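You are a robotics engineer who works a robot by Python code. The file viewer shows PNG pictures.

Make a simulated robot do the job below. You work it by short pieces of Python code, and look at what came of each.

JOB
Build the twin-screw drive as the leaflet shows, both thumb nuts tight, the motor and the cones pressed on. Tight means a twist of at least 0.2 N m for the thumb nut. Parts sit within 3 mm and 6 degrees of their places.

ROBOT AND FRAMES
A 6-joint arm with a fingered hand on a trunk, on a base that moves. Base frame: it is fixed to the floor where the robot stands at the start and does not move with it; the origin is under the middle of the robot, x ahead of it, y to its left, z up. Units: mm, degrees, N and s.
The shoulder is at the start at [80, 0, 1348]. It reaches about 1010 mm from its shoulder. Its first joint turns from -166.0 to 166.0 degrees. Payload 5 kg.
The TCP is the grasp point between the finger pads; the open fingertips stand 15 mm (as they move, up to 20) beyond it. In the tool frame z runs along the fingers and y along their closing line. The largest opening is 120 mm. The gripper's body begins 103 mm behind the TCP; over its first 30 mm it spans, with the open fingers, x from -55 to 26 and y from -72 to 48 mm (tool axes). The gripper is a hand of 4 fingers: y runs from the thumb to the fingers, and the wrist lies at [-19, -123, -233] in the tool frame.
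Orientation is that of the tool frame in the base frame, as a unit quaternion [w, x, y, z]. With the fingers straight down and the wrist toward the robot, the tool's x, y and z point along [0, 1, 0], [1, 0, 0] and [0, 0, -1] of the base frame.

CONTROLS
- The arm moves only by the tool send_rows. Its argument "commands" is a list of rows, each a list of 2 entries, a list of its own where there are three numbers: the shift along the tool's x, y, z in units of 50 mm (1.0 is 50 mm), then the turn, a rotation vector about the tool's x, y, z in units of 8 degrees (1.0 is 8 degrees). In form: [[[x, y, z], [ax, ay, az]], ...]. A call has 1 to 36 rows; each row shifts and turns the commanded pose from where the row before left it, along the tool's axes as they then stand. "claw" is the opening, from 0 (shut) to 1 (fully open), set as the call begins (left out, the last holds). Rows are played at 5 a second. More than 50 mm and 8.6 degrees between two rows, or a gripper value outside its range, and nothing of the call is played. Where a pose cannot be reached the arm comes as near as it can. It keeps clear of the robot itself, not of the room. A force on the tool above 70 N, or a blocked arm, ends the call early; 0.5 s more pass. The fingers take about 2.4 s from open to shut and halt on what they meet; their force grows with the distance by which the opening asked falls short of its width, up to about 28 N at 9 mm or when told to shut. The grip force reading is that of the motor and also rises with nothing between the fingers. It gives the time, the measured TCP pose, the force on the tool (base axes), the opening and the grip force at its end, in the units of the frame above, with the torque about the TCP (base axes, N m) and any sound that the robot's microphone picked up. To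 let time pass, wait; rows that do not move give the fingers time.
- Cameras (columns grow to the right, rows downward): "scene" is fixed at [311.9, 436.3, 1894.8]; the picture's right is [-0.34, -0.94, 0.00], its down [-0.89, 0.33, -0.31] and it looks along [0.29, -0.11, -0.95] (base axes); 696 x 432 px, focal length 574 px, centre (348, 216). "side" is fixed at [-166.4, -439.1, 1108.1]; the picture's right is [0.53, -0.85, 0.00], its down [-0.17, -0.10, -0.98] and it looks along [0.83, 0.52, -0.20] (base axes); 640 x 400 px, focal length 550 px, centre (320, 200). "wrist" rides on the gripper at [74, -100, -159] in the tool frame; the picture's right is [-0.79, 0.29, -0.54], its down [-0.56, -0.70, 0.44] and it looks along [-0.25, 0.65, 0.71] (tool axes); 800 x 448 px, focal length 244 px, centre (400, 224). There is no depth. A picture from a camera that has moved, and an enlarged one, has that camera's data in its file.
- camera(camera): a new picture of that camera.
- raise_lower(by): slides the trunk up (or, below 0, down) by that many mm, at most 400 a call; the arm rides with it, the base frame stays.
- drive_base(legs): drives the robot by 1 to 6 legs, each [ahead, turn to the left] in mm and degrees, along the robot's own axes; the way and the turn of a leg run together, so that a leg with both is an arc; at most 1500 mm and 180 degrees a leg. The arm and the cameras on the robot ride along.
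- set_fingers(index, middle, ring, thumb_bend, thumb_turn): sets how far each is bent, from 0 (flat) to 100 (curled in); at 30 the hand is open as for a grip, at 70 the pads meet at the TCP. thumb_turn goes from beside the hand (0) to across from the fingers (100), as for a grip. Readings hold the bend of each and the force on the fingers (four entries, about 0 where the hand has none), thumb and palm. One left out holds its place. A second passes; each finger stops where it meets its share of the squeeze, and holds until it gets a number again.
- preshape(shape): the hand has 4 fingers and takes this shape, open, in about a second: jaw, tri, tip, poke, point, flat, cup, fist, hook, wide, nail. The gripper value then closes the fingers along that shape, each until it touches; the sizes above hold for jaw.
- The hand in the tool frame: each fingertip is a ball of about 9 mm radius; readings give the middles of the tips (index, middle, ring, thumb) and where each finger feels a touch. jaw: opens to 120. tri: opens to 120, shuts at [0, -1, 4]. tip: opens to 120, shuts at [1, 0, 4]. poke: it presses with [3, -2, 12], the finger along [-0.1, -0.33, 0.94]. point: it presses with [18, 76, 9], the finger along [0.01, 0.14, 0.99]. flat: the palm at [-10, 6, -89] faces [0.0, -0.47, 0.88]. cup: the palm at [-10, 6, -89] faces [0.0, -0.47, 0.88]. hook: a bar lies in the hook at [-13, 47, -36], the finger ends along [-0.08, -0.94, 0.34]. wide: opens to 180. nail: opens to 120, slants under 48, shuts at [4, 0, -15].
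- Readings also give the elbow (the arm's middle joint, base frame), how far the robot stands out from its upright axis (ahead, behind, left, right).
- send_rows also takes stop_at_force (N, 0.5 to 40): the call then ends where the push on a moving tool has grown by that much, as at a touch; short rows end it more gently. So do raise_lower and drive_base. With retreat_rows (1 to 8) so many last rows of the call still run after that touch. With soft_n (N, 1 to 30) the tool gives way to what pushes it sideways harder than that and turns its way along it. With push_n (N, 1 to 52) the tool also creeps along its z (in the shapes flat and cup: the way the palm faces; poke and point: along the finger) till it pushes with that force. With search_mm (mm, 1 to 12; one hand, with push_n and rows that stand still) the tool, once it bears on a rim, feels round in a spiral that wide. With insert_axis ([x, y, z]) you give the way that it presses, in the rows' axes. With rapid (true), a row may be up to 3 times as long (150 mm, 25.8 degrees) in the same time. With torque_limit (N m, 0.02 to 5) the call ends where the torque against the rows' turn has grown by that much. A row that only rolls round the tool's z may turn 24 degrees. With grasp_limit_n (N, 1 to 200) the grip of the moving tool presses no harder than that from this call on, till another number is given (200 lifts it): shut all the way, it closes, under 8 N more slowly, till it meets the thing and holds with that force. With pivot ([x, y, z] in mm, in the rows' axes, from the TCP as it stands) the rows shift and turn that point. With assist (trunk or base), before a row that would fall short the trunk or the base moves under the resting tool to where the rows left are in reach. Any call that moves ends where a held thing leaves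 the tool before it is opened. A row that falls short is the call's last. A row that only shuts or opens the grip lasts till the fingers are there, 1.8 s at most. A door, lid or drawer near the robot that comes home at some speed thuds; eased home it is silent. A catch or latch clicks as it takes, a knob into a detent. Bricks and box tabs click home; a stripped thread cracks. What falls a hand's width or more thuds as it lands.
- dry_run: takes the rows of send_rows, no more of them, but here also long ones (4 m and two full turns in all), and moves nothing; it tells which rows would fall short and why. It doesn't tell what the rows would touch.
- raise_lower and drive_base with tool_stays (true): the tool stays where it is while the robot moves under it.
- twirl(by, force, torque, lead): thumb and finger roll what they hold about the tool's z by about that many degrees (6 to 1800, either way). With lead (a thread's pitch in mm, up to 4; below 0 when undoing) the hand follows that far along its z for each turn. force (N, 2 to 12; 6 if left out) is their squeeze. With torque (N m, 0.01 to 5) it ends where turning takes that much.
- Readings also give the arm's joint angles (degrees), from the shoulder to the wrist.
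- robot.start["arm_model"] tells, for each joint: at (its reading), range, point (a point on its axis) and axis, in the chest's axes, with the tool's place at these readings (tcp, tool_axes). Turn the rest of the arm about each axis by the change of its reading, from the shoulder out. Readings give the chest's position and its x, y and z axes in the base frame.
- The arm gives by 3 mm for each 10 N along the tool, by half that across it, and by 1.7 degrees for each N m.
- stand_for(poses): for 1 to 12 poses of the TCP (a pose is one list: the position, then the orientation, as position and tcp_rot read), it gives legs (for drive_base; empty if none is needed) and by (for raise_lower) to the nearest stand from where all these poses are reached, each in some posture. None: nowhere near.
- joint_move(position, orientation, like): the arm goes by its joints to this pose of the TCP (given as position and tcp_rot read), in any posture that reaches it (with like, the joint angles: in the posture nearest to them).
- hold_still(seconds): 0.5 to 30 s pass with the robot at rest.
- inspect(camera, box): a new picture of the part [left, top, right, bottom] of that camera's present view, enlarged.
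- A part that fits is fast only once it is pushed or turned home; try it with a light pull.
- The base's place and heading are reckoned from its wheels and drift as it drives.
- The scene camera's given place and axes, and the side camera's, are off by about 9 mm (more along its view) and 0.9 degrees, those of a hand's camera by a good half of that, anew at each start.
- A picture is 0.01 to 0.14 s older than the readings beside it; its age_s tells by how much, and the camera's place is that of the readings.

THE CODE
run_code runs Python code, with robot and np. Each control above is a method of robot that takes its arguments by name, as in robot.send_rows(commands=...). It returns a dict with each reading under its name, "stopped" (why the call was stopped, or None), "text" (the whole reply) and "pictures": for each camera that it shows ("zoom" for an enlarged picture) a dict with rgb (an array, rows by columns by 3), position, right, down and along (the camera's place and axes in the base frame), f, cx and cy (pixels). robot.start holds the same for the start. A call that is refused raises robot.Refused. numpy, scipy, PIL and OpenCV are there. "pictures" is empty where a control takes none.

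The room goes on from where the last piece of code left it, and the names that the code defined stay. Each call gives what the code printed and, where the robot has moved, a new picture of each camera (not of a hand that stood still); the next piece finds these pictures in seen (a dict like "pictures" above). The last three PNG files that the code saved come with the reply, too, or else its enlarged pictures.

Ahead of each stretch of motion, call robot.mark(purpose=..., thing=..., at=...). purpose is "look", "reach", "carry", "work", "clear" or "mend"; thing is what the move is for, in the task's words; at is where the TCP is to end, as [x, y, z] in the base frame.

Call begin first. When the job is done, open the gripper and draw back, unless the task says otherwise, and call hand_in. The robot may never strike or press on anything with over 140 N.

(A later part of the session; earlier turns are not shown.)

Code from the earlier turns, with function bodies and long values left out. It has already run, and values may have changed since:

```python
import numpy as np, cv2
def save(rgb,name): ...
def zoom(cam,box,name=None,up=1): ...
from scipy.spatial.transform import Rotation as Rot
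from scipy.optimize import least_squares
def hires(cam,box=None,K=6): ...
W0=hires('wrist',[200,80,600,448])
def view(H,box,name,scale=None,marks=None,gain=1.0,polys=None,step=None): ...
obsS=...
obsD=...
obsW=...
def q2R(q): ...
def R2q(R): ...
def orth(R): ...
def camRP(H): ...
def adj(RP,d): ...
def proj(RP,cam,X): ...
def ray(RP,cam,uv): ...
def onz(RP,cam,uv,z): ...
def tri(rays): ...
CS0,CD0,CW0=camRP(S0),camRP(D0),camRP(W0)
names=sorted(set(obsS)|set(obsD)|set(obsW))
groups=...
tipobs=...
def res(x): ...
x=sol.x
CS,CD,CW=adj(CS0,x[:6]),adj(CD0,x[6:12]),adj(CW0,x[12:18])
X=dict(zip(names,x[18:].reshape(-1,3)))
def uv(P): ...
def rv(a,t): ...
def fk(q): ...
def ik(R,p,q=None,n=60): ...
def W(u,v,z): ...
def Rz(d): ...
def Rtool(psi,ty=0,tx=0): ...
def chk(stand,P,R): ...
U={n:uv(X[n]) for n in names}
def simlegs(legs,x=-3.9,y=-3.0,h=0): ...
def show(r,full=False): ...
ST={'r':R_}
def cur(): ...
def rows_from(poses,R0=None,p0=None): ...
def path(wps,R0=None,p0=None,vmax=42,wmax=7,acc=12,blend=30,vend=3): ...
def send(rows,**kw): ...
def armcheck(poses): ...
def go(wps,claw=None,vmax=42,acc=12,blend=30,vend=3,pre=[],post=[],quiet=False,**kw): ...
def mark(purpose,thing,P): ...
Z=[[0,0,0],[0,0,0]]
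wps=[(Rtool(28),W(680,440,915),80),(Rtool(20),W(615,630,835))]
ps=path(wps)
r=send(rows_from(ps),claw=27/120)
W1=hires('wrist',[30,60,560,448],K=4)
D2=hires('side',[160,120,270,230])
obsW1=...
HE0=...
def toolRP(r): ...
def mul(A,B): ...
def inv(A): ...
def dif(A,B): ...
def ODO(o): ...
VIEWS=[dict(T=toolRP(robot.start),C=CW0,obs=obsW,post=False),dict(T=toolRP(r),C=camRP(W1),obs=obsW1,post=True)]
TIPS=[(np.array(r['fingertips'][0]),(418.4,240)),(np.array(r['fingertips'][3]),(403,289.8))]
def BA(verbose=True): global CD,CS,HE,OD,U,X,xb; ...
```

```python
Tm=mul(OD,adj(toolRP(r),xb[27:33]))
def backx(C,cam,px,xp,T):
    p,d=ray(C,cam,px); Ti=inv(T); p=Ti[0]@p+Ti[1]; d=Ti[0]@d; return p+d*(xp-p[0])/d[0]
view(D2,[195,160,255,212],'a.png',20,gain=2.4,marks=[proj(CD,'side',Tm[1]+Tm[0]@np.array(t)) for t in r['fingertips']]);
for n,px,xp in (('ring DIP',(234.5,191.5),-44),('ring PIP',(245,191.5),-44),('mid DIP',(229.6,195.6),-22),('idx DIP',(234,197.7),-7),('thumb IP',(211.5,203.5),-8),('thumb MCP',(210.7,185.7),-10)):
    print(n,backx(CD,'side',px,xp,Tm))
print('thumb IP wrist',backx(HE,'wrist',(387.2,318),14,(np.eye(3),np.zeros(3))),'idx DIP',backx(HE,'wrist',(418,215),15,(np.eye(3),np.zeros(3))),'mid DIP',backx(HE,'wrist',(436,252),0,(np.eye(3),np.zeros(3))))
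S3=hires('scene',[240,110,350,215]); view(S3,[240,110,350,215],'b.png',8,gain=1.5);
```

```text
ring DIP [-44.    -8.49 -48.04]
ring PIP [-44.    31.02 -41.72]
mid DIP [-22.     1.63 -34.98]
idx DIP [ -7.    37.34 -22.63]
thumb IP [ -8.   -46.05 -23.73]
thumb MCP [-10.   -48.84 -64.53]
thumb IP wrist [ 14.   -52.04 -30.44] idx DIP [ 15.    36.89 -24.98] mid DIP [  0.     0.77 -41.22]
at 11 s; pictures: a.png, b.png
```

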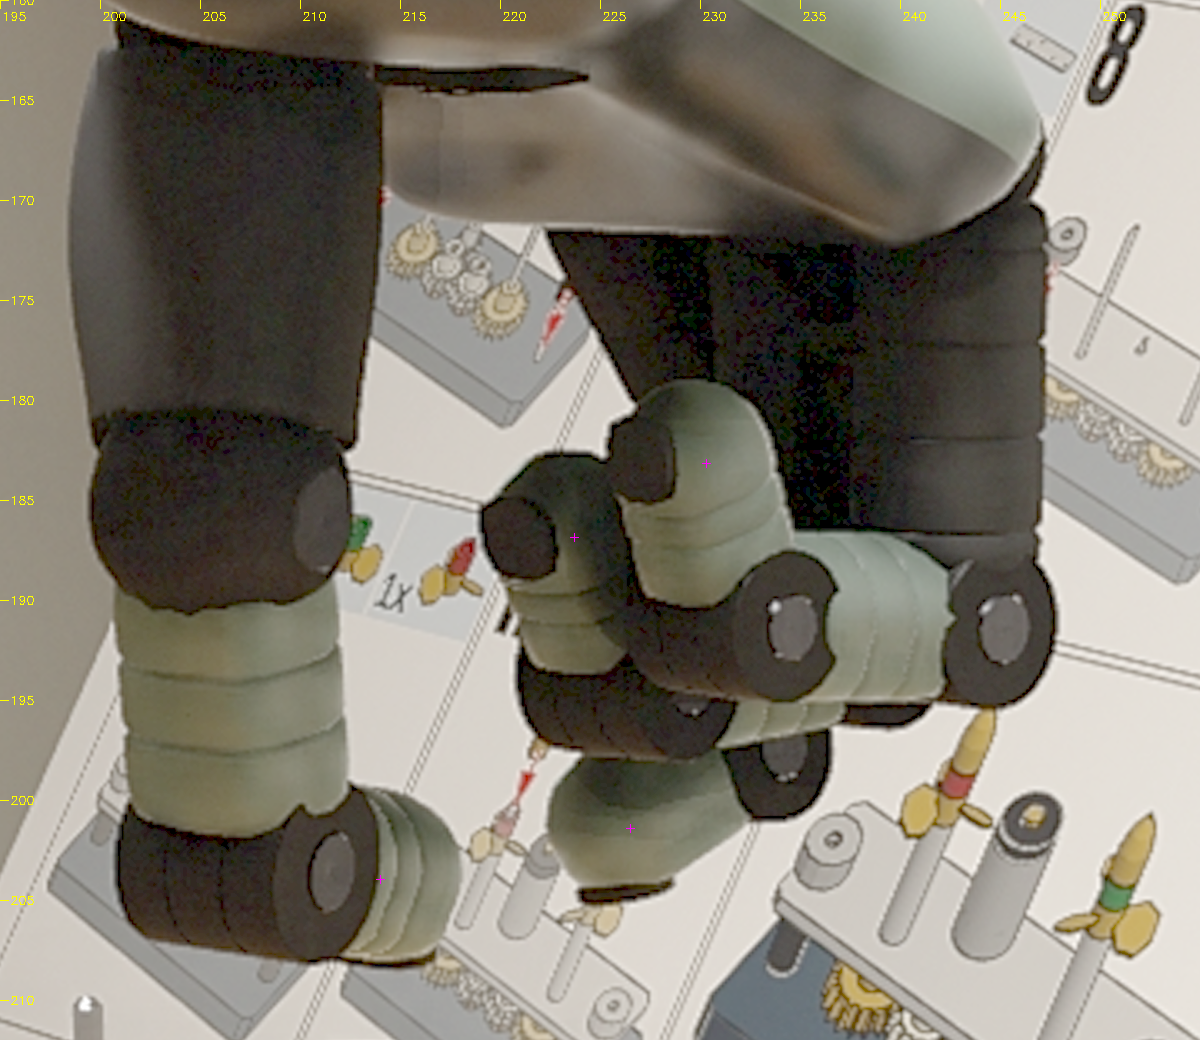

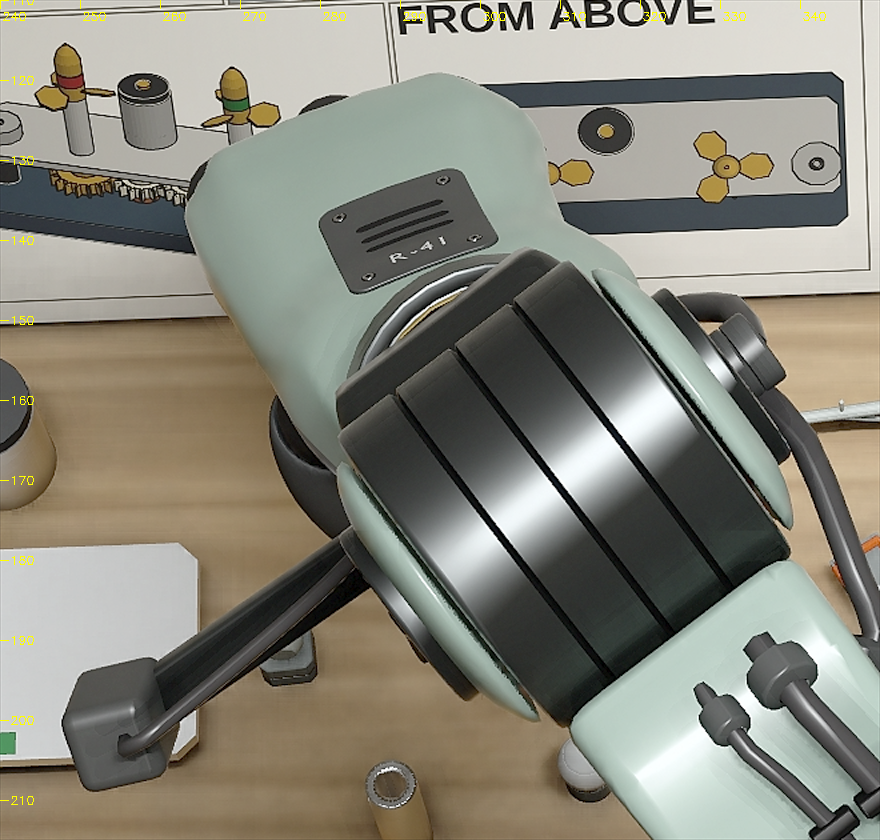

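```python
ZT=U['wA'][2]-6.0
def o2m(P): return OD[0]@P+OD[1]
def m2o(P): return OD[0].T@(np.asarray(P)-OD[1])
def tcp_for(Pm,R,off,z=None):
    """TCP (odometry frame) so that tool point off lies on map point Pm; z overrides the TCP height"""
    p=m2o(Pm)-R@np.array(off,float)
    if z is not None: p[2]=z
    return p
def snap(box=(300,190,470,330),K=6):
    H=hires('wrist',list(box),K=K); H['r']=ST['r']; 
    T1=toolRP(ST['r']); T2=mul(camRP(H),inv(HE0)); H['T']=adj(T1,dif(T1,T2)/2); H['C']=mul(OD,mul(H['T'],HE)); return H
def ring(c,rad,a=(0,0,1),n=48):
    a=np.array(a,float); a/=np.linalg.norm(a); e1=np.cross(a,[1,0,0.01]); e1/=np.linalg.norm(e1); e2=np.cross(a,e1); t=np.linspace(0,2*np.pi,n+1)
    return np.array(c)+rad*(np.outer(np.cos(t),e1)+np.outer(np.sin(t),e2))
R=Rtool(20); p=tcp_for(X['wA'],R,[3.5,-0.5,0],ZT-5+4.5)
r=go([(R,p+[0,0,30],25),(R,p)],vmax=25,acc=8,vend=2)
H=snap((340,215,470,288)); 
view(H,[340,215,470,288],'a.png',10,gain=1.6,polys=[proj(H['C'],'wrist',ring(X['wA'],q)) for q in (8,3.5)],marks=[proj(HE,'wrist',t) for t in r['fingertips']]);
print(r['fingertips'])
```

```text
t 12.3 uvz [604.21 650.76 759.2 ] F [-0.1, -0.2, -0.1] M [-0.02, -0.02, -0.02] w 27.3 gf 0.2 stopped None
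  rows 7 err [ 1.08  1.29 -0.75] [ 0.17 -0.16 -0.18] {'margin': np.float64(34.6), 'elbow_z': 948, 'err': np.float64(0.0), 'q': array([ 11.,   7.,  97., -11., -68.,  17.])}
[[3.9, 22.6, -15.2], [-10.7, -4.4, -55.2], [-33.4, -8.9, -66.2], [2.9, -24.3, -17.6]]
at 12 s; pictures: scene, wrist, side, a.png
```

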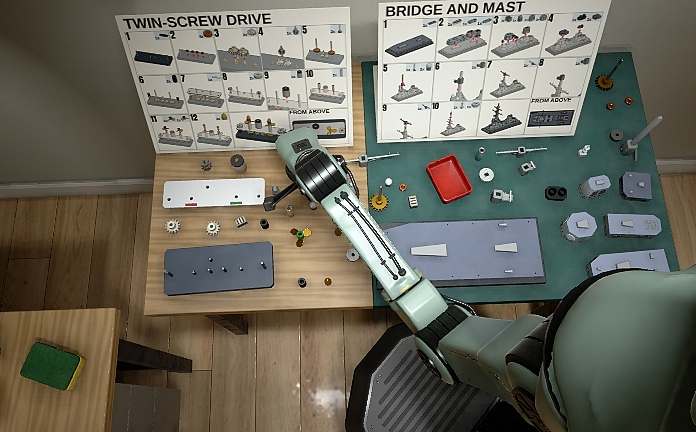

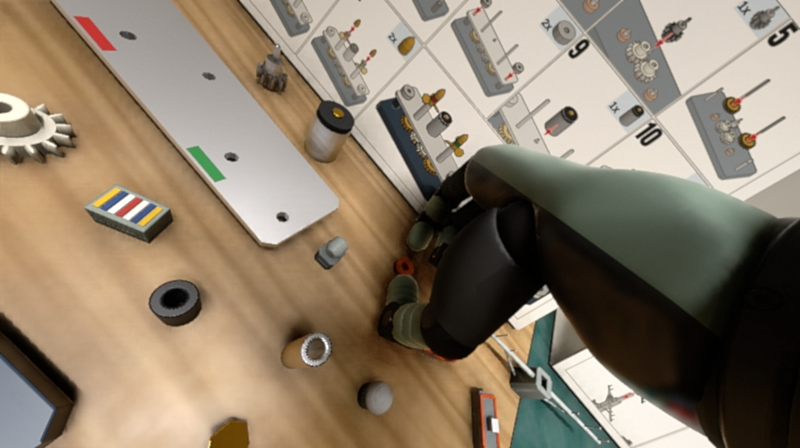

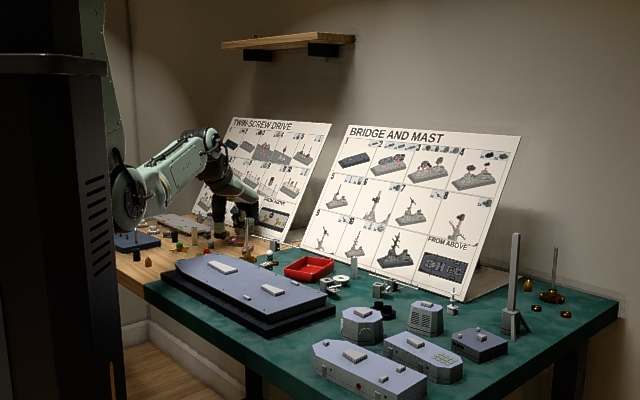

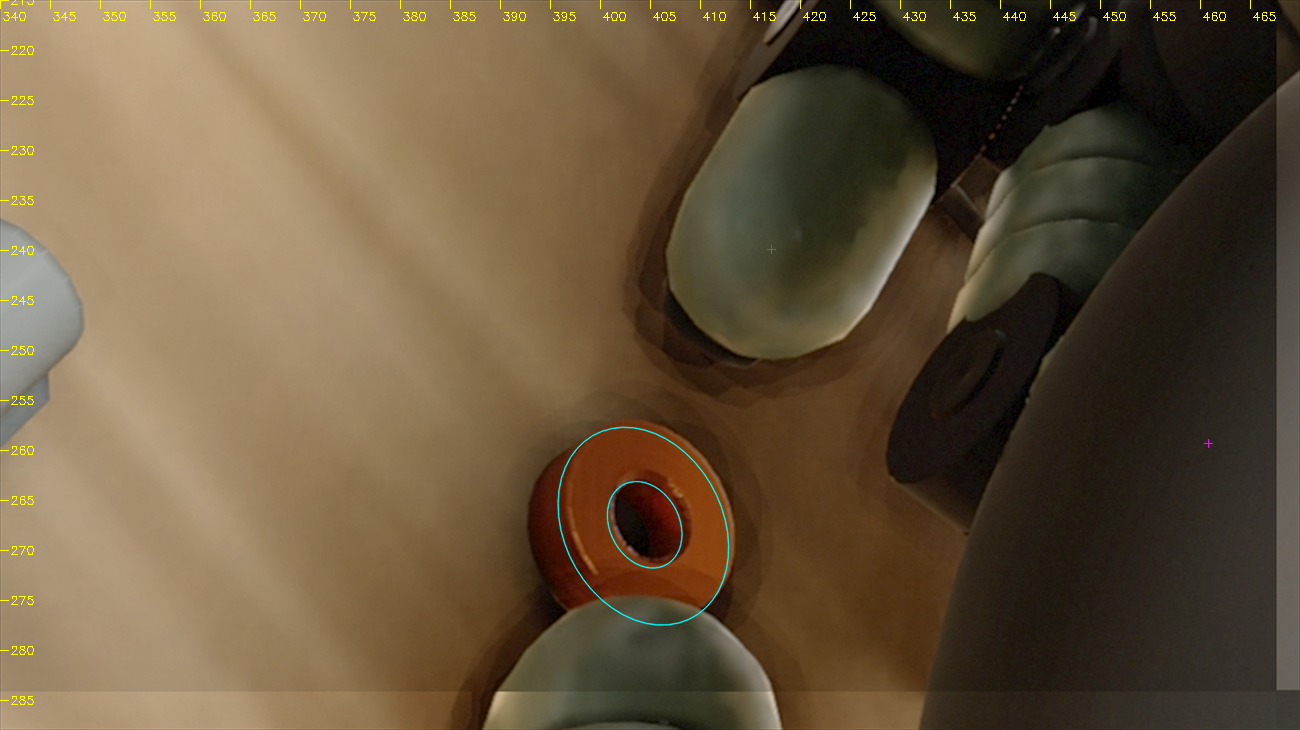

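```python
def intool(H,px,z):
    P=onz(H['C'],'wrist',px,z); T=mul(OD,H['T']); return T[0].T@(P-T[1])
w=intool(H,(405.0,266.8),ZT+6); print(w)
d=np.array([w[0]-3.5,w[1]+0.5,1.5])
r=send([[list(d/50),[0,0,0]],Z,Z,Z,Z,Z],push_n=3); show(r,True)
```

```text
[ 2.91 -0.83 -7.57]
time: 14.0
position: [802.0, 380.0, 754.1]
tcp_rot: [0.001, 0.691, 0.722, 0.004]
ft_force: [0.1, -0.1, 4.8]
mean force: [0.02, -0.19, 1.74]
moment: [0.05, -0.06, 0.02]
grip_width: 26.6
finger_force: 0.0
shape: nail
bend: [72.0, 93.0, 95.0, 48.0, 100.0]
finger forces: [4.8, 0.0, 0.1, 0.0, 0.0, 0.0]
fingertips: [[4.1, 22.0, -15.1], [-10.7, -4.4, -55.2], [-33.4, -8.9, -66.2], [2.9, -24.3, -17.6]]
touch: [[8.7, 17.3, -6.0], -, -, -]
joint angles: [11.3, 6.6, 0.0, 96.1, -10.4, -66.7, 17.3]
elbow: [354.9, 245.3, 947.4]
joints allow a turn about the tool's z of: [140.0, -150.0]
trunk travel left (down, up): [-628.0, 212.0]
robot x, y, heading: [201.9, 181.2, 30.1]
stands out: [687.0, 296.0, 338.0, 338.0]
chest position: [206.2, 177.1, 1348.3]
chest axes: [[0.866, 0.5001, 0.0004], [-0.5001, 0.866, -0.0001], [-0.0004, -0.0001, 1.0]]
at 14 s; pictures: scene, wrist, side
```

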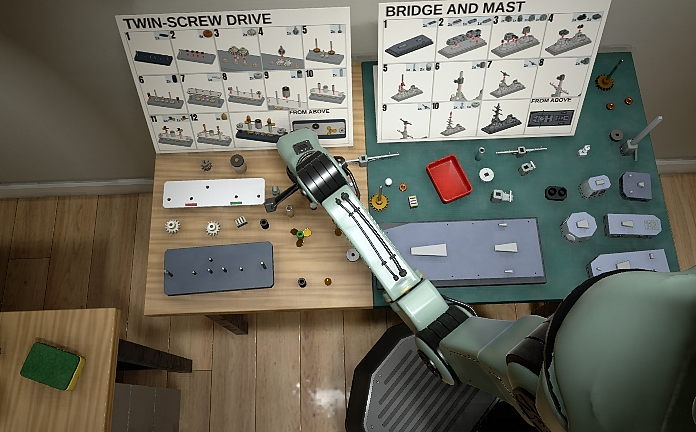

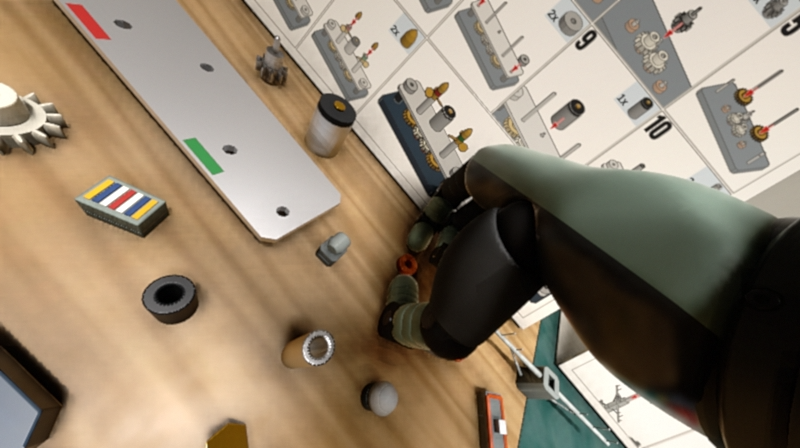

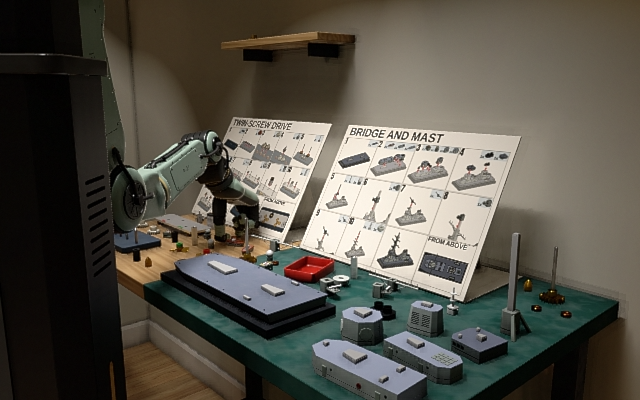

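```python
r=send([Z],claw=0,grasp_limit_n=5,push_n=3); show(r,True)
H=snap((340,215,470,288)); 
view(H,[340,215,470,288],'a.png',10,gain=1.8,polys=[proj(H['C'],'wrist',ring(X['wA'],q)) for q in (8,3.5)],marks=[proj(HE,'wrist',t) for t in r['fingertips']]);
```

```text
time: 15.1
position: [802.5, 381.5, 754.2]
tcp_rot: [0.0, 0.692, 0.722, 0.004]
ft_force: [0.9, 0.0, 2.1]
moment: [0.03, 0.0, -0.02]
grip_width: 10.3
finger_force: 5.5
shape: nail
bend: [74.0, 93.0, 95.0, 48.0, 100.0]
finger forces: [2.6, 0.0, 0.0, 0.1, 1.7, 0.1]
fingertips: [[4.9, 12.8, -13.9], [-10.7, -4.4, -55.2], [-33.4, -8.9, -66.2], [2.5, -18.0, -16.1]]
touch: [[5.3, 5.3, -9.0], -, -, [1.9, -10.3, -11.3]]
joint angles: [11.2, 6.7, 0.0, 96.2, -10.4, -67.0, 17.3]
elbow: [357.5, 246.3, 950.7]
joints allow a turn about the tool's z of: [140.0, -150.0]
trunk travel left (down, up): [-628.0, 212.0]
robot x, y, heading: [201.9, 181.2, 30.1]
stands out: [681.0, 296.0, 338.0, 338.0]
chest position: [206.4, 177.0, 1348.3]
chest axes: [[0.8659, 0.5001, 0.0002], [-0.5001, 0.8659, 0.0], [-0.0002, -0.0002, 1.0]]
at 15 s; pictures: scene, wrist, side, a.png
```

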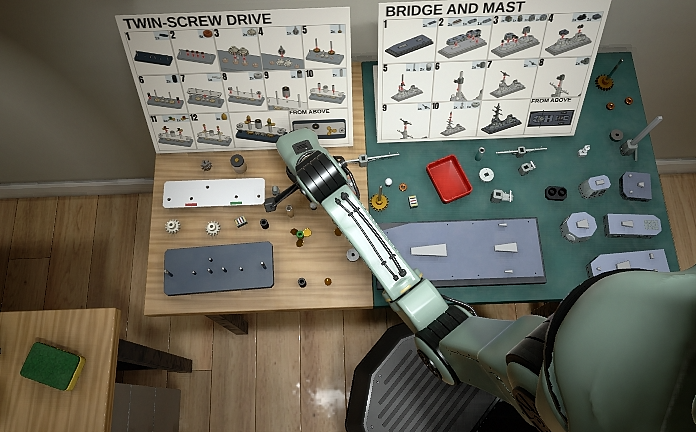

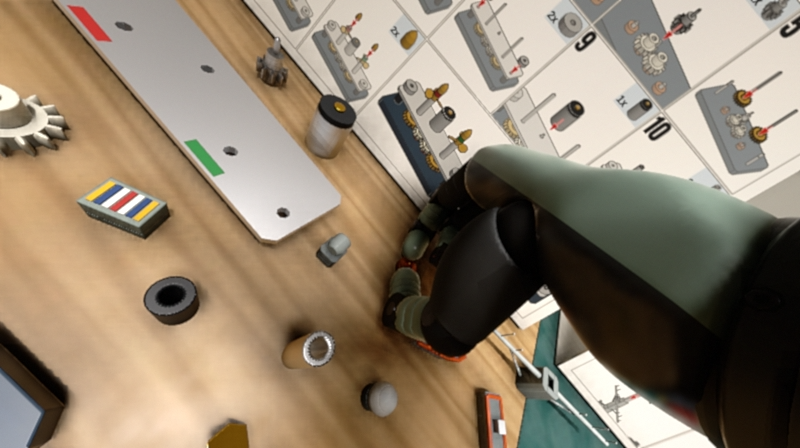

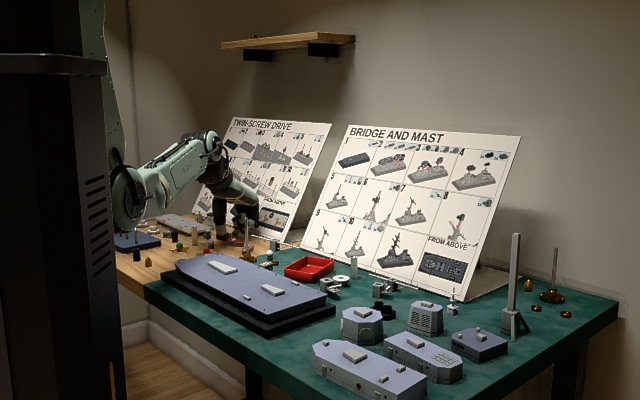

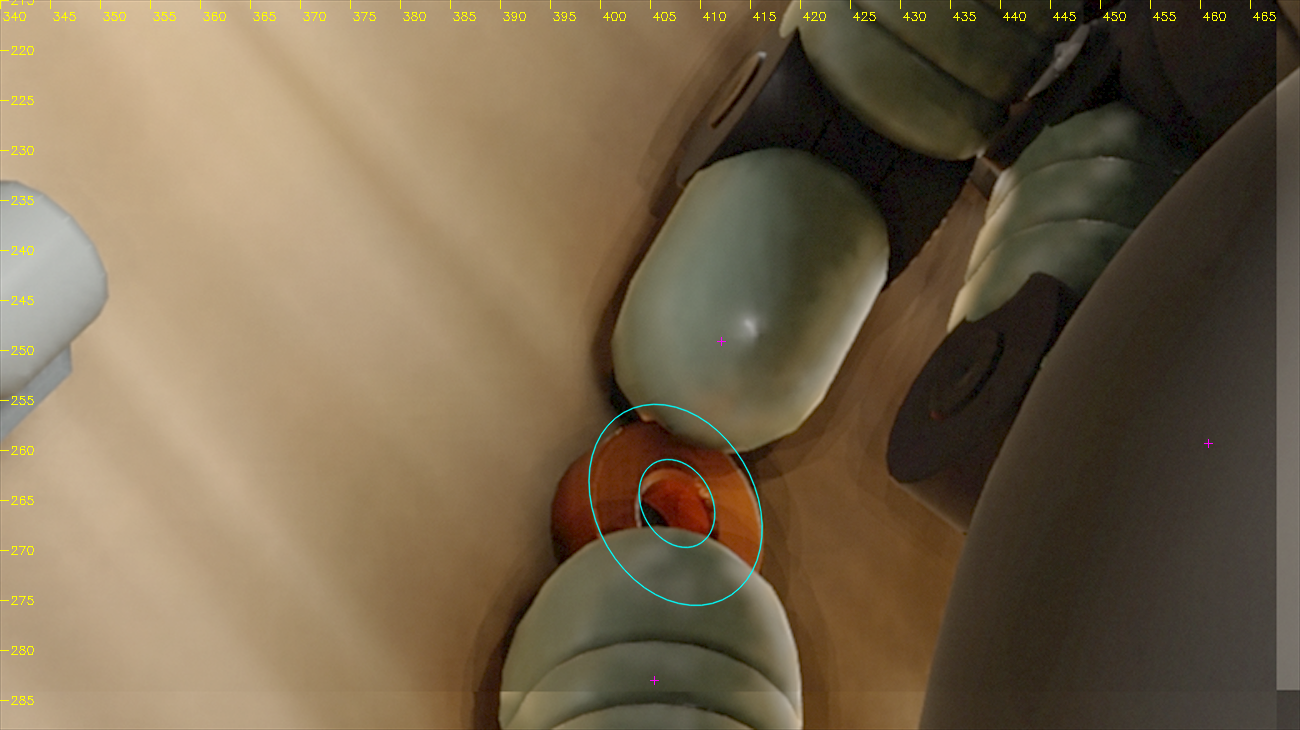

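```python
Hgrip=H
print(intool(H,(407.7,266.3),ZT+6))
# base top height from the pins' feet
for n,ps,pd in (('P4',(241.8,269.7),(127.15,239.1)),('P3',(225.5,271.0),(120.8,236.4)),('postR',(265.2,267.9),(136.6,243.1)),('postL',(171.5,275.3),(101.6,228.1))):
    print(n,uv(tri([ray(CS,'scene',ps),ray(CD,'side',pd)])),U[n])
R0,p0=cur(); R=Rtool(35); p=tcp_for(X['P4'],R,[3.6,-2.5,0],X['P4'][2]-6+14)
mark('carry','washer',p-[0,0,25])
pre=[[[0,0,-8/50],[0,0,0]]]*2
ps=path([(R0,p0+[0,0,85],40),(R,p+[0,0,45],35),(R,p)],R0,p0+[0,0,16],vmax=36,acc=10,vend=2)
print(len(ps),armcheck(ps),np.array([uv(q[1]) for q in ps]).round(0))
r=send(pre+rows_from(ps,R0,p0+[0,0,16])); show(r,True); print(uv(p))
H=snap((220,180,470,400),K=6)
pins=['postL','P1','P2','P3','P4','PM','postR']
view(H,[220,180,470,400],'a.png',4.5,gain=1.8,polys=[proj(H['C'],'wrist',ring(X[n],2.1)) for n in pins]);
view(H,[365,235,445,305],'b.png',12,gain=2,polys=[proj(H['C'],'wrist',ring(X[n],2.1)) for n in pins]+[proj(HE,'wrist',ring([3.6,-2.5,-12],q)) for q in (3.5,8)]);
```

```text
[  3.36  -2.63 -12.8 ]
P4 [717.08 438.33 776.86] [717.09 438.39 789.28]
P3 [749.11 436.76 776.93] [749.01 436.92 799.26]
postR [671.   440.4  776.93] [671.03 440.5  817.2 ]
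postL [854.94 431.88 777.13] [854.93 431.8  817.13]
14 {'margin': np.float64(29.6), 'elbow_z': 942, 'err': np.float64(0.0), 'q': array([-18.,   0., 111., -18., -79.,  28.])} [[604. 652. 779.]
 [604. 652. 797.]
 [606. 647. 823.]
 [619. 624. 839.]
 [634. 595. 840.]
 [649. 566. 840.]
 [664. 537. 841.]
 [679. 509. 841.]
 [694. 480. 842.]
 [706. 457. 838.]
 [712. 446. 821.]
 [713. 445. 807.]
 [713. 445. 799.]
 [713. 445. 797.]]
time: 18.6
position: [635.3, 546.2, 794.1]
tcp_rot: [-0.002, 0.59, 0.808, -0.002]
ft_force: [-0.4, 0.5, 0.4]
moment: [0.0, 0.0, 0.0]
grip_width: 8.1
finger_force: 4.7
shape: nail
bend: [74.0, 99.0, 100.0, 48.0, 100.0]
finger forces: [4.9, 0.0, 0.0, 0.0, 4.8, 0.0]
fingertips: [[4.8, 12.2, -13.9], [-11.3, -4.0, -67.1], [-32.3, -6.0, -75.9], [3.0, -16.6, -15.1]]
touch: [[3.0, 6.3, -8.4], -, -, [0.8, -9.3, -7.4]]
joint angles: [-17.5, 0.1, 0.0, 111.2, -17.6, -79.0, 28.1]
elbow: [301.2, 248.2, 940.5]
joints allow a turn about the tool's z of: [70.0, -120.0]
trunk travel left (down, up): [-628.0, 212.0]
robot x, y, heading: [201.9, 181.2, 30.1]
stands out: [622.0, 296.0, 338.0, 338.0]
chest position: [206.7, 177.3, 1348.3]
chest axes: [[0.8659, 0.5002, 0.0], [-0.5002, 0.8659, 0.0], [0.0, 0.0001, 1.0]]
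[712.82 444.5  797.28]
at 19 s; pictures: scene, wrist, side, a.png, b.png
```

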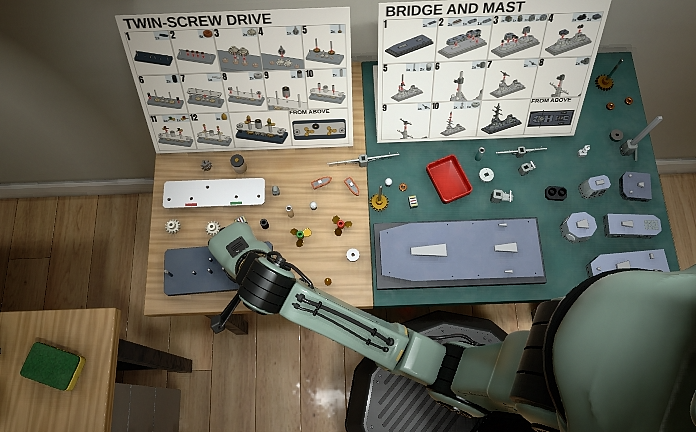

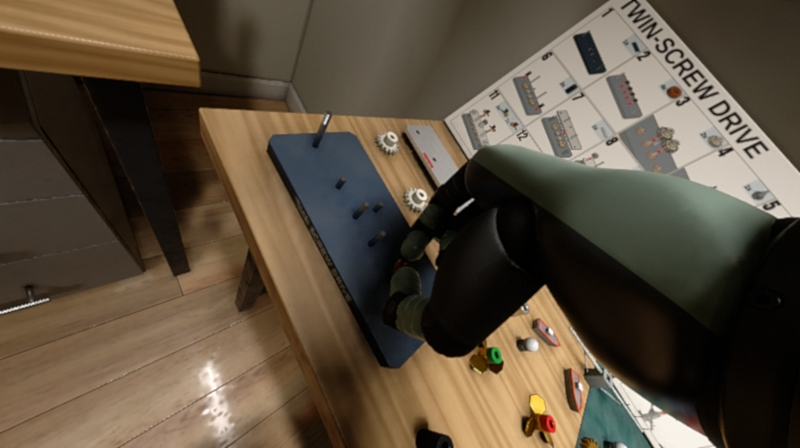

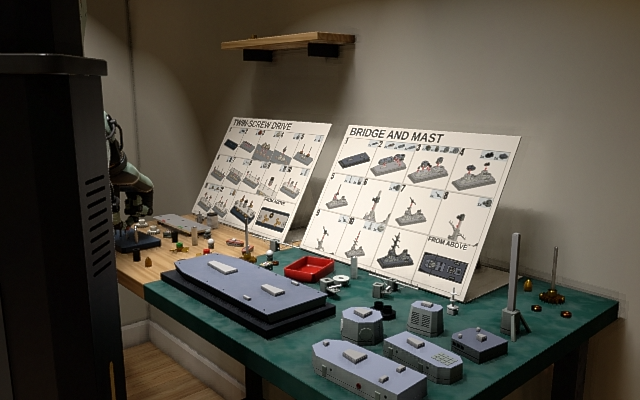

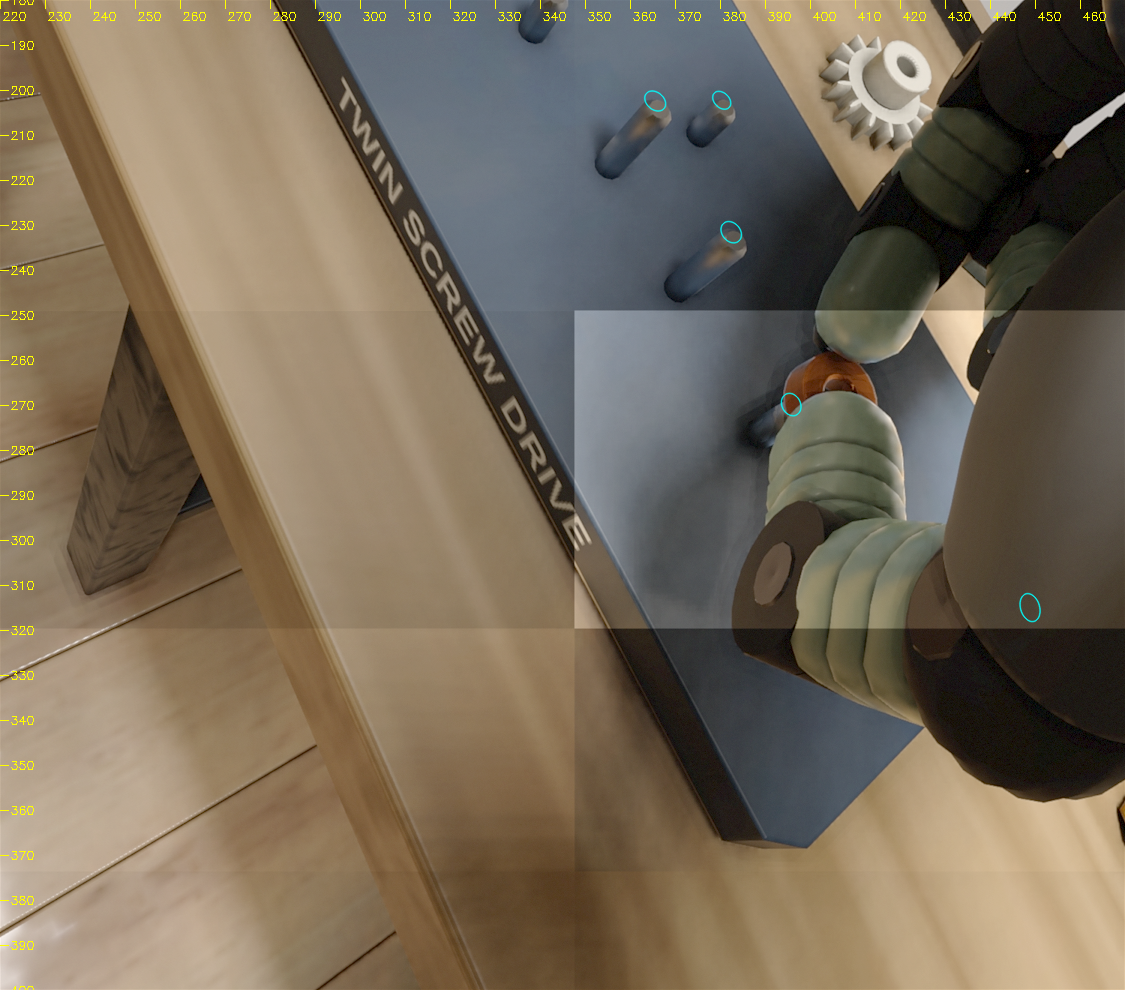

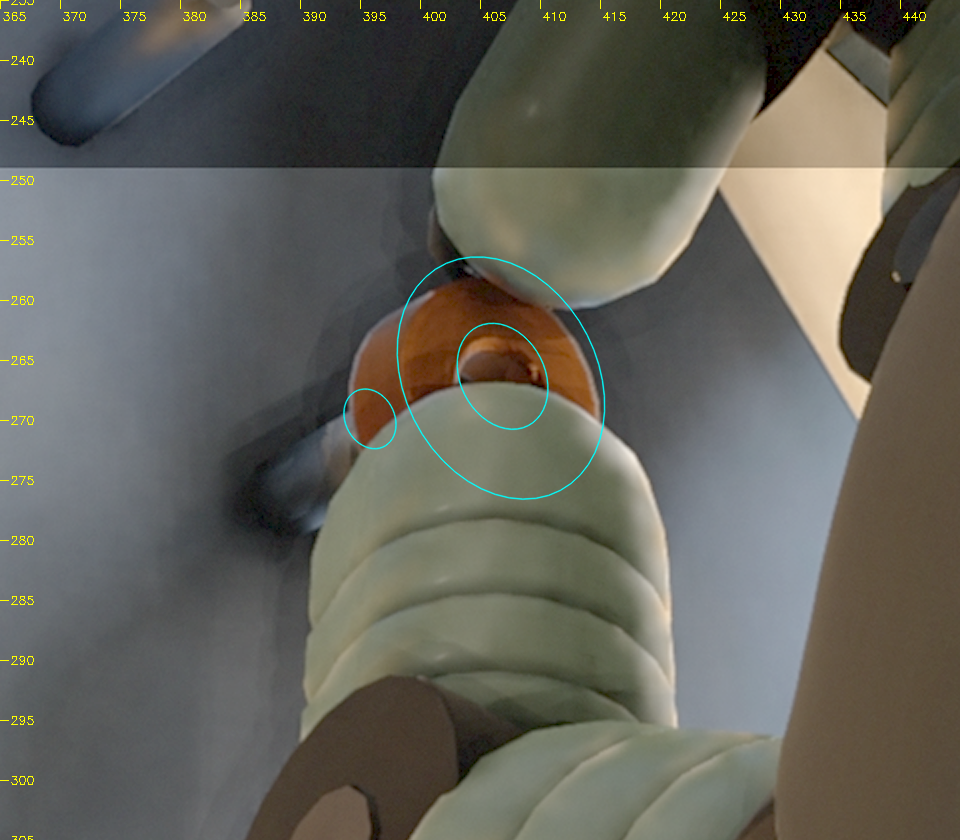

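```python
ZB=777.0
from scipy.ndimage import map_coordinates, gaussian_filter
def prep(H,sig=1.2):
    if H.get('sig')!=sig:
        g=np.sqrt(H['rgb'].astype(np.float32)+4)*16; H['g']=[gaussian_filter(g[...,i],sig) for i in range(3)]; H['sig']=sig
def cyl_edges(C,c,rad,z0,z1,a=(0,0,1),top=True,bot=True,side=True,n=36):
    """edge samples (point, tangent) of a cylinder with axis a through c, from c+z0*a to c+z1*a"""
    a=np.array(a,float); a/=np.linalg.norm(a); c=np.array(c,float); v=C[1]-c; v=v-a*(v@a); D=np.linalg.norm(v); e1=v/D; e2=np.cross(a,e1); al=np.arccos(min(rad/D,1)); out=[]
    def arc(z,t0,t1,m):
        for t in np.linspace(t0,t1,m): out.append((c+a*z+rad*(np.cos(t)*e1+np.sin(t)*e2),-np.sin(t)*e1+np.cos(t)*e2))
    if top==True: arc(z1,0,2*np.pi*(1-1/n),n)
    elif top=='far': arc(z1,al,2*np.pi-al,n//2)
    if bot: arc(z0,-al,al,n//2)
    if side:
        for s in (-1,1):
            for z in np.linspace(z0,z1,max(3,int((z1-z0)/1.5))): out.append((c+a*z+rad*(np.cos(al)*e1+s*np.sin(al)*e2),a))
    return out
def line_edges(A,B,step=4):
    A=np.array(A,float);B=np.array(B,float); L=np.linalg.norm(B-A); return [(A+(B-A)*t,(B-A)/L) for t in np.linspace(0.08,0.92,max(3,int(L/step)))]
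def handcaps(r):
    t=np.array(r['fingertips']); caps=[(t[3],[t[3][0],min(t[3][1]-22,-46),t[3][2]-7],11.5),([t[3][0],min(t[3][1]-22,-46),t[3][2]-7],[0,-50,-64],14),([0,-50,-64],[0,-45,-125],19),(t[0],t[0]+[0,17,-9],10.5),(t[0]+[0,17,-9],[5,52,-50],11),([5,52,-50],[5,35,-105],12),([-11,0,-45],[-11,35,-40],12),([-33,-8,-50],[-33,30,-42],12)]
    return caps
def occluded(H,px,extra=[]):
    if H['cam']!='wrist': return np.zeros(len(px),bool)
    m=np.zeros((448,800),np.uint8); cv2.fillPoly(m,[np.array([(462,160),(480,142),(530,142),(700,180),(800,215),(800,448),(715,448),(600,375),(545,290),(470,360),(425,340),(430,260),(465,205)],np.int32)],1)
    for A,B,rad in handcaps(H['r'])+extra:
        for s in np.linspace(0,1,8):
            P=np.array(A,float)*(1-s)+np.array(B,float)*s; u=proj(HE,'wrist',P); cv2.circle(m,(int(u[0]),int(u[1])),int(rad*243.5/np.linalg.norm(P-HE[1])*1.08+1),1,-1)
    i=np.clip(px.astype(int),0,[799,447]); return m[i[:,1],i[:,0]]>0
def edgefit(H,model,x0,sig0,widths=(3,2,1.2,0.7,0.5),mask=True,ret=False,thr=1.5):
    """model(x)->(C,[(P,T)]); fits x to the picture's edges, prior sig0"""
    prep(H); x=np.array(x0,float); K=H['K']; cam=H['cam']
    def pn(x):
        C,E=model(x); P=np.array([e[0] for e in E]); T=np.array([e[1] for e in E]); u=proj(C,cam,P); t=proj(C,cam,P+T*0.1)-u; t/=np.linalg.norm(t,axis=1)[:,None]+1e-12
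        return u,np.stack([-t[:,1],t[:,0]],1)
    for w in widths:
        u,nn=pn(x); s=np.arange(-w,w+1e-6,0.5/K); q=(u[:,None,:]+s[None,:,None]*nn[:,None,:]-H['off'])*K-0.5
        ok=(q.min(axis=(1,2))>3)&(q[...,0].max(1)<H['rgb'].shape[1]-4)&(q[...,1].max(1)<H['rgb'].shape[0]-4)
        if mask is True: ok&=~occluded(H,u)
        elif callable(mask): ok&=mask(u)
        G=np.sqrt(sum(np.gradient(map_coordinates(g,[q[...,1],q[...,0]],order=1),axis=1)**2 for g in H['g']))*2
        Gw=G*np.exp(-0.5*(s/w)**2); j=Gw.argmax(1); gm=G[np.arange(len(j)),j]; ok&=(j>0)&(j<len(s)-1)&(gm>thr)
        tgt=u+nn*s[j][:,None]; wt=np.sqrt(np.minimum(gm/8,1))
        def res(xx):
            u2,_=pn(xx); return np.r_[(((u2-tgt)*nn).sum(1)*wt)[ok]/max(0.15,w/5),(xx-x0)/sig0]
        sol=least_squares(res,x,loss='cauchy'); x=sol.x
    u,nn=pn(x); e=((u-tgt)*nn).sum(1)[ok]; H['dots']=u[ok]; H['all']=u
    sd=np.sqrt(np.diag(np.linalg.inv(sol.jac.T@sol.jac)))
    print('  fit n=%d/%d med %.2f px'%(ok.sum(),len(ok),np.median(np.abs(e))),'x',x,'sd',sd)
    return x
def dots(im,H,box,scale,pts,col=(0,255,255)):
    for p in pts:
        u=((np.array(p)-box[:2])*scale-0.5); cv2.circle(im,(int(round(u[0])),int(round(u[1]))),1,col,-1)
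    return im
def vdots(H,box,name,scale,pts,gain=1.8,**kw):
    im=view(H,box,None,scale,gain=gain,**kw); save(dots(im,H,np.array(box),scale,pts),name)
# base outline from the first scene mosaic (top face corners)
bc=[(167.8,249.3),(268.8,241.4),(271.9,244.0),(273.2,283.3),(270.4,286.4),(167.1,294.7),(163.8,292.1),(164.6,252.5)]
BC=np.array([onz(CS,'scene',p,ZB) for p in bc]); print(uv(BC))
def pin_edges(C,n,z0=None):
    P=X[n]; c=np.array([P[0],P[1],0]); return cyl_edges(C,c,3,ZB if z0 is None else z0,P[2]-1.2,top=False,bot=z0 is None,n=20)+cyl_edges(C,c,2.1,P[2],P[2],top='far',bot=False,side=False,n=16)
def camshift(C,x):
    # shift (map) and small turn about the point that the fingers are at
    c=C[1]+C[0]@np.array([0,30,200.]); R=Rot.from_rotvec(np.radians(x[3:6])).as_matrix(); return R@C[0],c+R@(C[1]-c)+x[:3]
H=snap((250,100,470,380),K=5)
def model(x):
    C=camshift(H['C'],x); E=[]
    for n in ['postL','P1','P2','P3','PM','P4']: E+=pin_edges(C,n)
    for i in range(8): E+=line_edges(BC[i],BC[(i+1)%8],5)
    return C,E
xc=edgefit(H,model,np.zeros(6),np.array([2,2,2,.3,.3,.3])); H['C2']=camshift(H['C'],xc)
vdots(H,[260,100,460,380],'a.png',4,H['dots'])
D=hires('side',[105,195,160,250]); T=mul(H['C2'],inv(HE))
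view(D,[105,200,160,245],'b.png',20,gain=2.2,polys=[proj(CD,'side',ring(T[1]+T[0]@np.array([3.4,-2.5,z]),8)) for z in (-6,-12)]+[proj(CD,'side',ring(X['P4'],2.1))]);
print(dif(toolRP(r),mul(inv(OD),T)),T[0].T@(X['P4']-T[1]))
```

```text
[[865.68 485.29 777.  ]
 [664.43 494.39 777.  ]
 [658.19 488.78 777.  ]
 [654.98 409.12 777.  ]
 [660.39 403.18 777.  ]
 [861.06 393.92 777.  ]
 [867.83 399.26 777.  ]
 [871.63 478.92 777.  ]]
  fit n=322/376 med 0.10 px x [ 1.01  1.71  0.04 -0.14 -0.24  0.07] sd [0.05 0.02 0.07 0.03 0.04 0.03]
[ 1.43  1.16 -0.05 -0.16 -0.21 -0.06] [ 2.73 -1.45  4.87]
at 19 s; pictures: a.png, b.png
```

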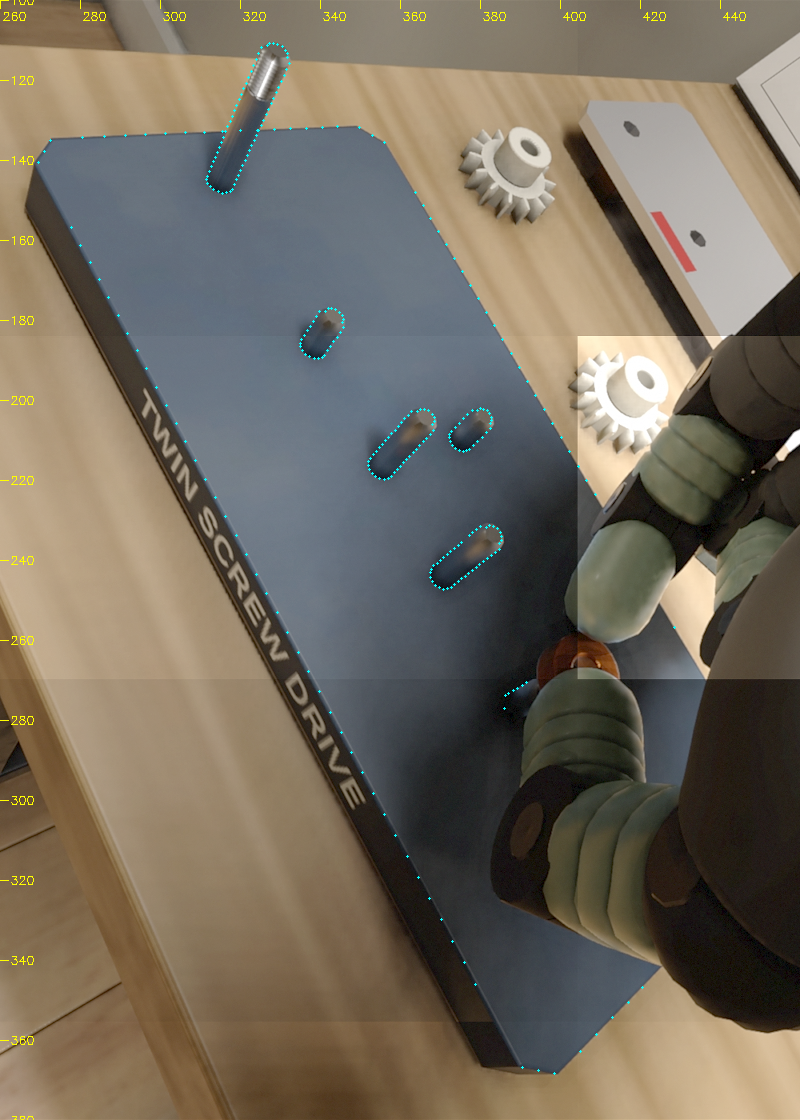

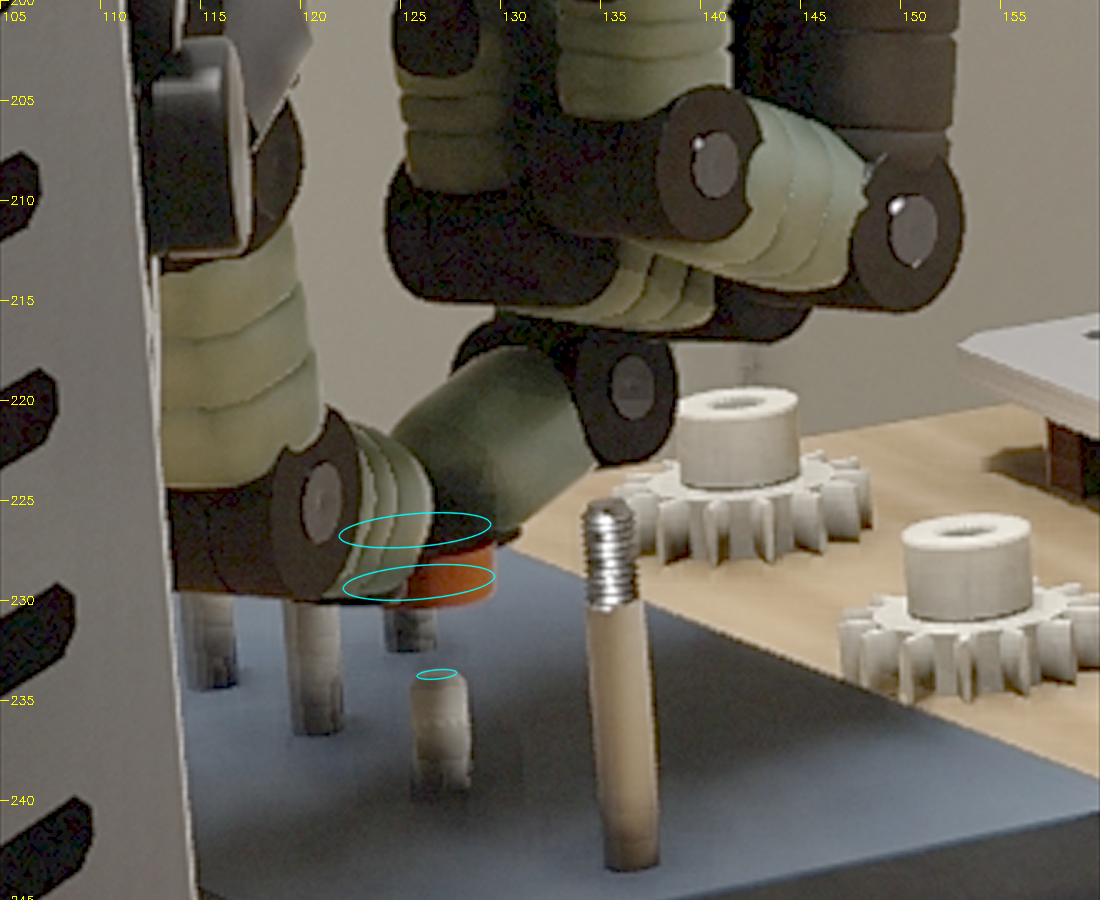

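```python
def tipmask(H,grow=0.5):
    t=np.array(H['r']['fingertips']); caps=[(t[3],t[3]+[0,-22,-8],10.2),(t[0],t[0]+[0,17,-9],9.4)] if H['r']['shape']=='nail' else [(t[3],t[3]+[0,-12,-22],10.2),(t[0],t[0]+[0,10,-18],9.4)]
    def f(u):
        ok=np.ones(len(u),bool)
        for A,B,rad in caps:
            for s in np.linspace(0,1,8):
                P=A*(1-s)+B*s; ok&=np.linalg.norm(u-proj(HE,'wrist',P),axis=1)>rad*243.5/np.linalg.norm(P-HE[1])+grow
        return ok
    return f
def axis_of(x): 
    a=np.array([np.tan(np.radians(x[3])),np.tan(np.radians(x[4])),-1.]); return a/np.linalg.norm(a)
def washer_model(x):  # x: bottom centre in tool frame, tilt
    a=axis_of(x); return HE,cyl_edges(HE,x[:3],8,0.3,5.7,a,top='far',n=60)+cyl_edges(HE,x[:3],3.6,6,6,a,bot=False,side=False,n=30)
Hw=snap((360,235,450,305))
xw=edgefit(Hw,washer_model,[3.2,-2.3,-5.2,0,0],np.array([2,2,0.4,1,1]),widths=(2,1.2,.7,.5),mask=tipmask(Hw))
vdots(Hw,[385,250,425,285],'a.png',24,Hw['all'],gain=2.2)
```

```text
fit n=43/96 med 0.08 px x [ 2.89 -3.07 -5.12 -0.13  0.02] sd [0.18 0.29 0.38 0.55 0.78]
at 19 s; pictures: a.png
```

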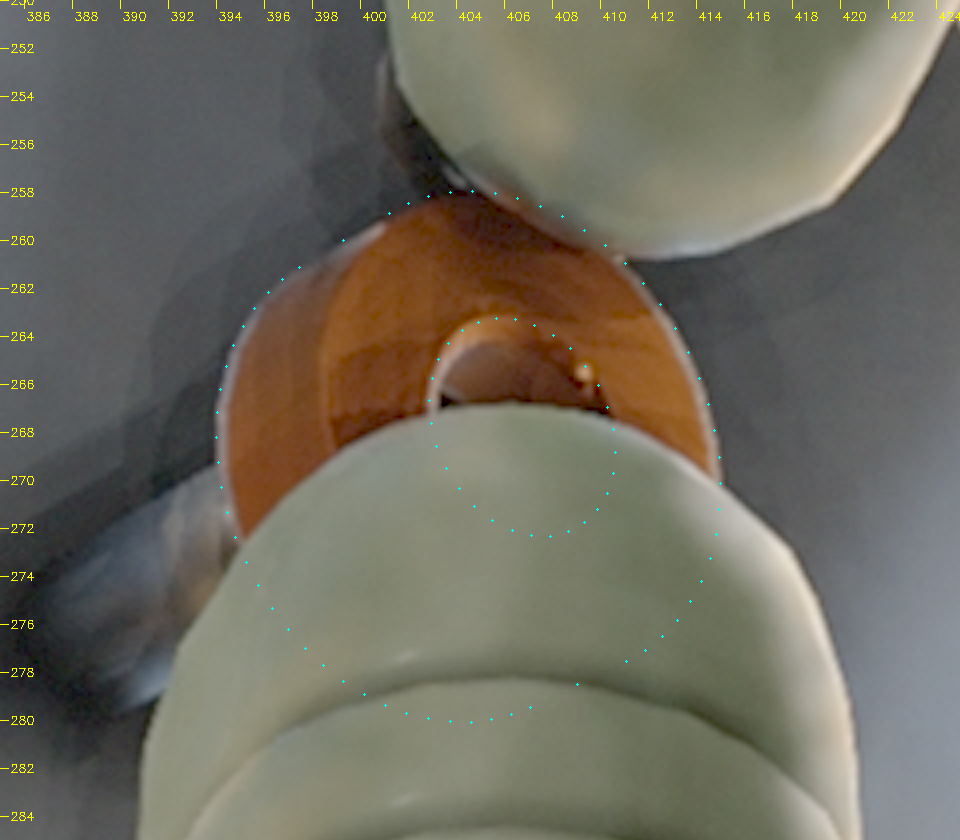

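```python
def row(dx=0,dy=0,dz=0,ax=0,ay=0,az=0): return [[float(dx/50),float(dy/50),float(dz/50)],[float(ax/8),float(ay/8),float(az/8)]]
pA=cur()[1]
r=send([row(0,1.25,3)]+[row(dz=3)]*6+[row(dz=1.5)],stop_at_force=2.5); show(r,True); print(cur()[0].T@(cur()[1]-pA))
D=hires('side',[105,200,160,245]); view(D,[105,205,160,245],'b.png',16,gain=2.2)
Hw=snap((360,235,450,305)); view(Hw,[370,240,440,295],'a.png',12,gain=2.2);
```

```text
time: 20.5
position: [637.1, 547.3, 772.9]
tcp_rot: [-0.002, 0.59, 0.808, -0.002]
ft_force: [0.5, -0.4, 1.4]
moment: [0.0, 0.04, 0.0]
grip_width: 7.7
finger_force: 5.1
shape: nail
bend: [74.0, 99.0, 100.0, 48.0, 100.0]
finger forces: [5.0, 0.1, 0.0, 0.0, 4.7, 0.0]
fingertips: [[4.8, 12.2, -13.9], [-11.3, -4.0, -67.1], [-32.3, -6.0, -75.9], [3.8, -16.9, -15.8]]
touch: [[3.1, 6.1, -7.3], -, -, [2.4, -9.1, -7.4]]
joint angles: [-17.4, -0.5, 0.0, 108.0, -17.8, -75.4, 29.2]
elbow: [301.1, 244.2, 939.7]
joints allow a turn about the tool's z of: [70.0, -130.0]
trunk travel left (down, up): [-628.0, 212.0]
robot x, y, heading: [201.9, 181.2, 30.1]
stands out: [624.0, 296.0, 338.0, 338.0]
chest position: [206.6, 177.1, 1348.3]
chest axes: [[0.8659, 0.5002, 0.0001], [-0.5002, 0.8659, 0.0], [-0.0001, -0.0001, 1.0]]
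[ 0.48  2.17 21.19]
at 20 s; pictures: scene, wrist, side, b.png, a.png
```

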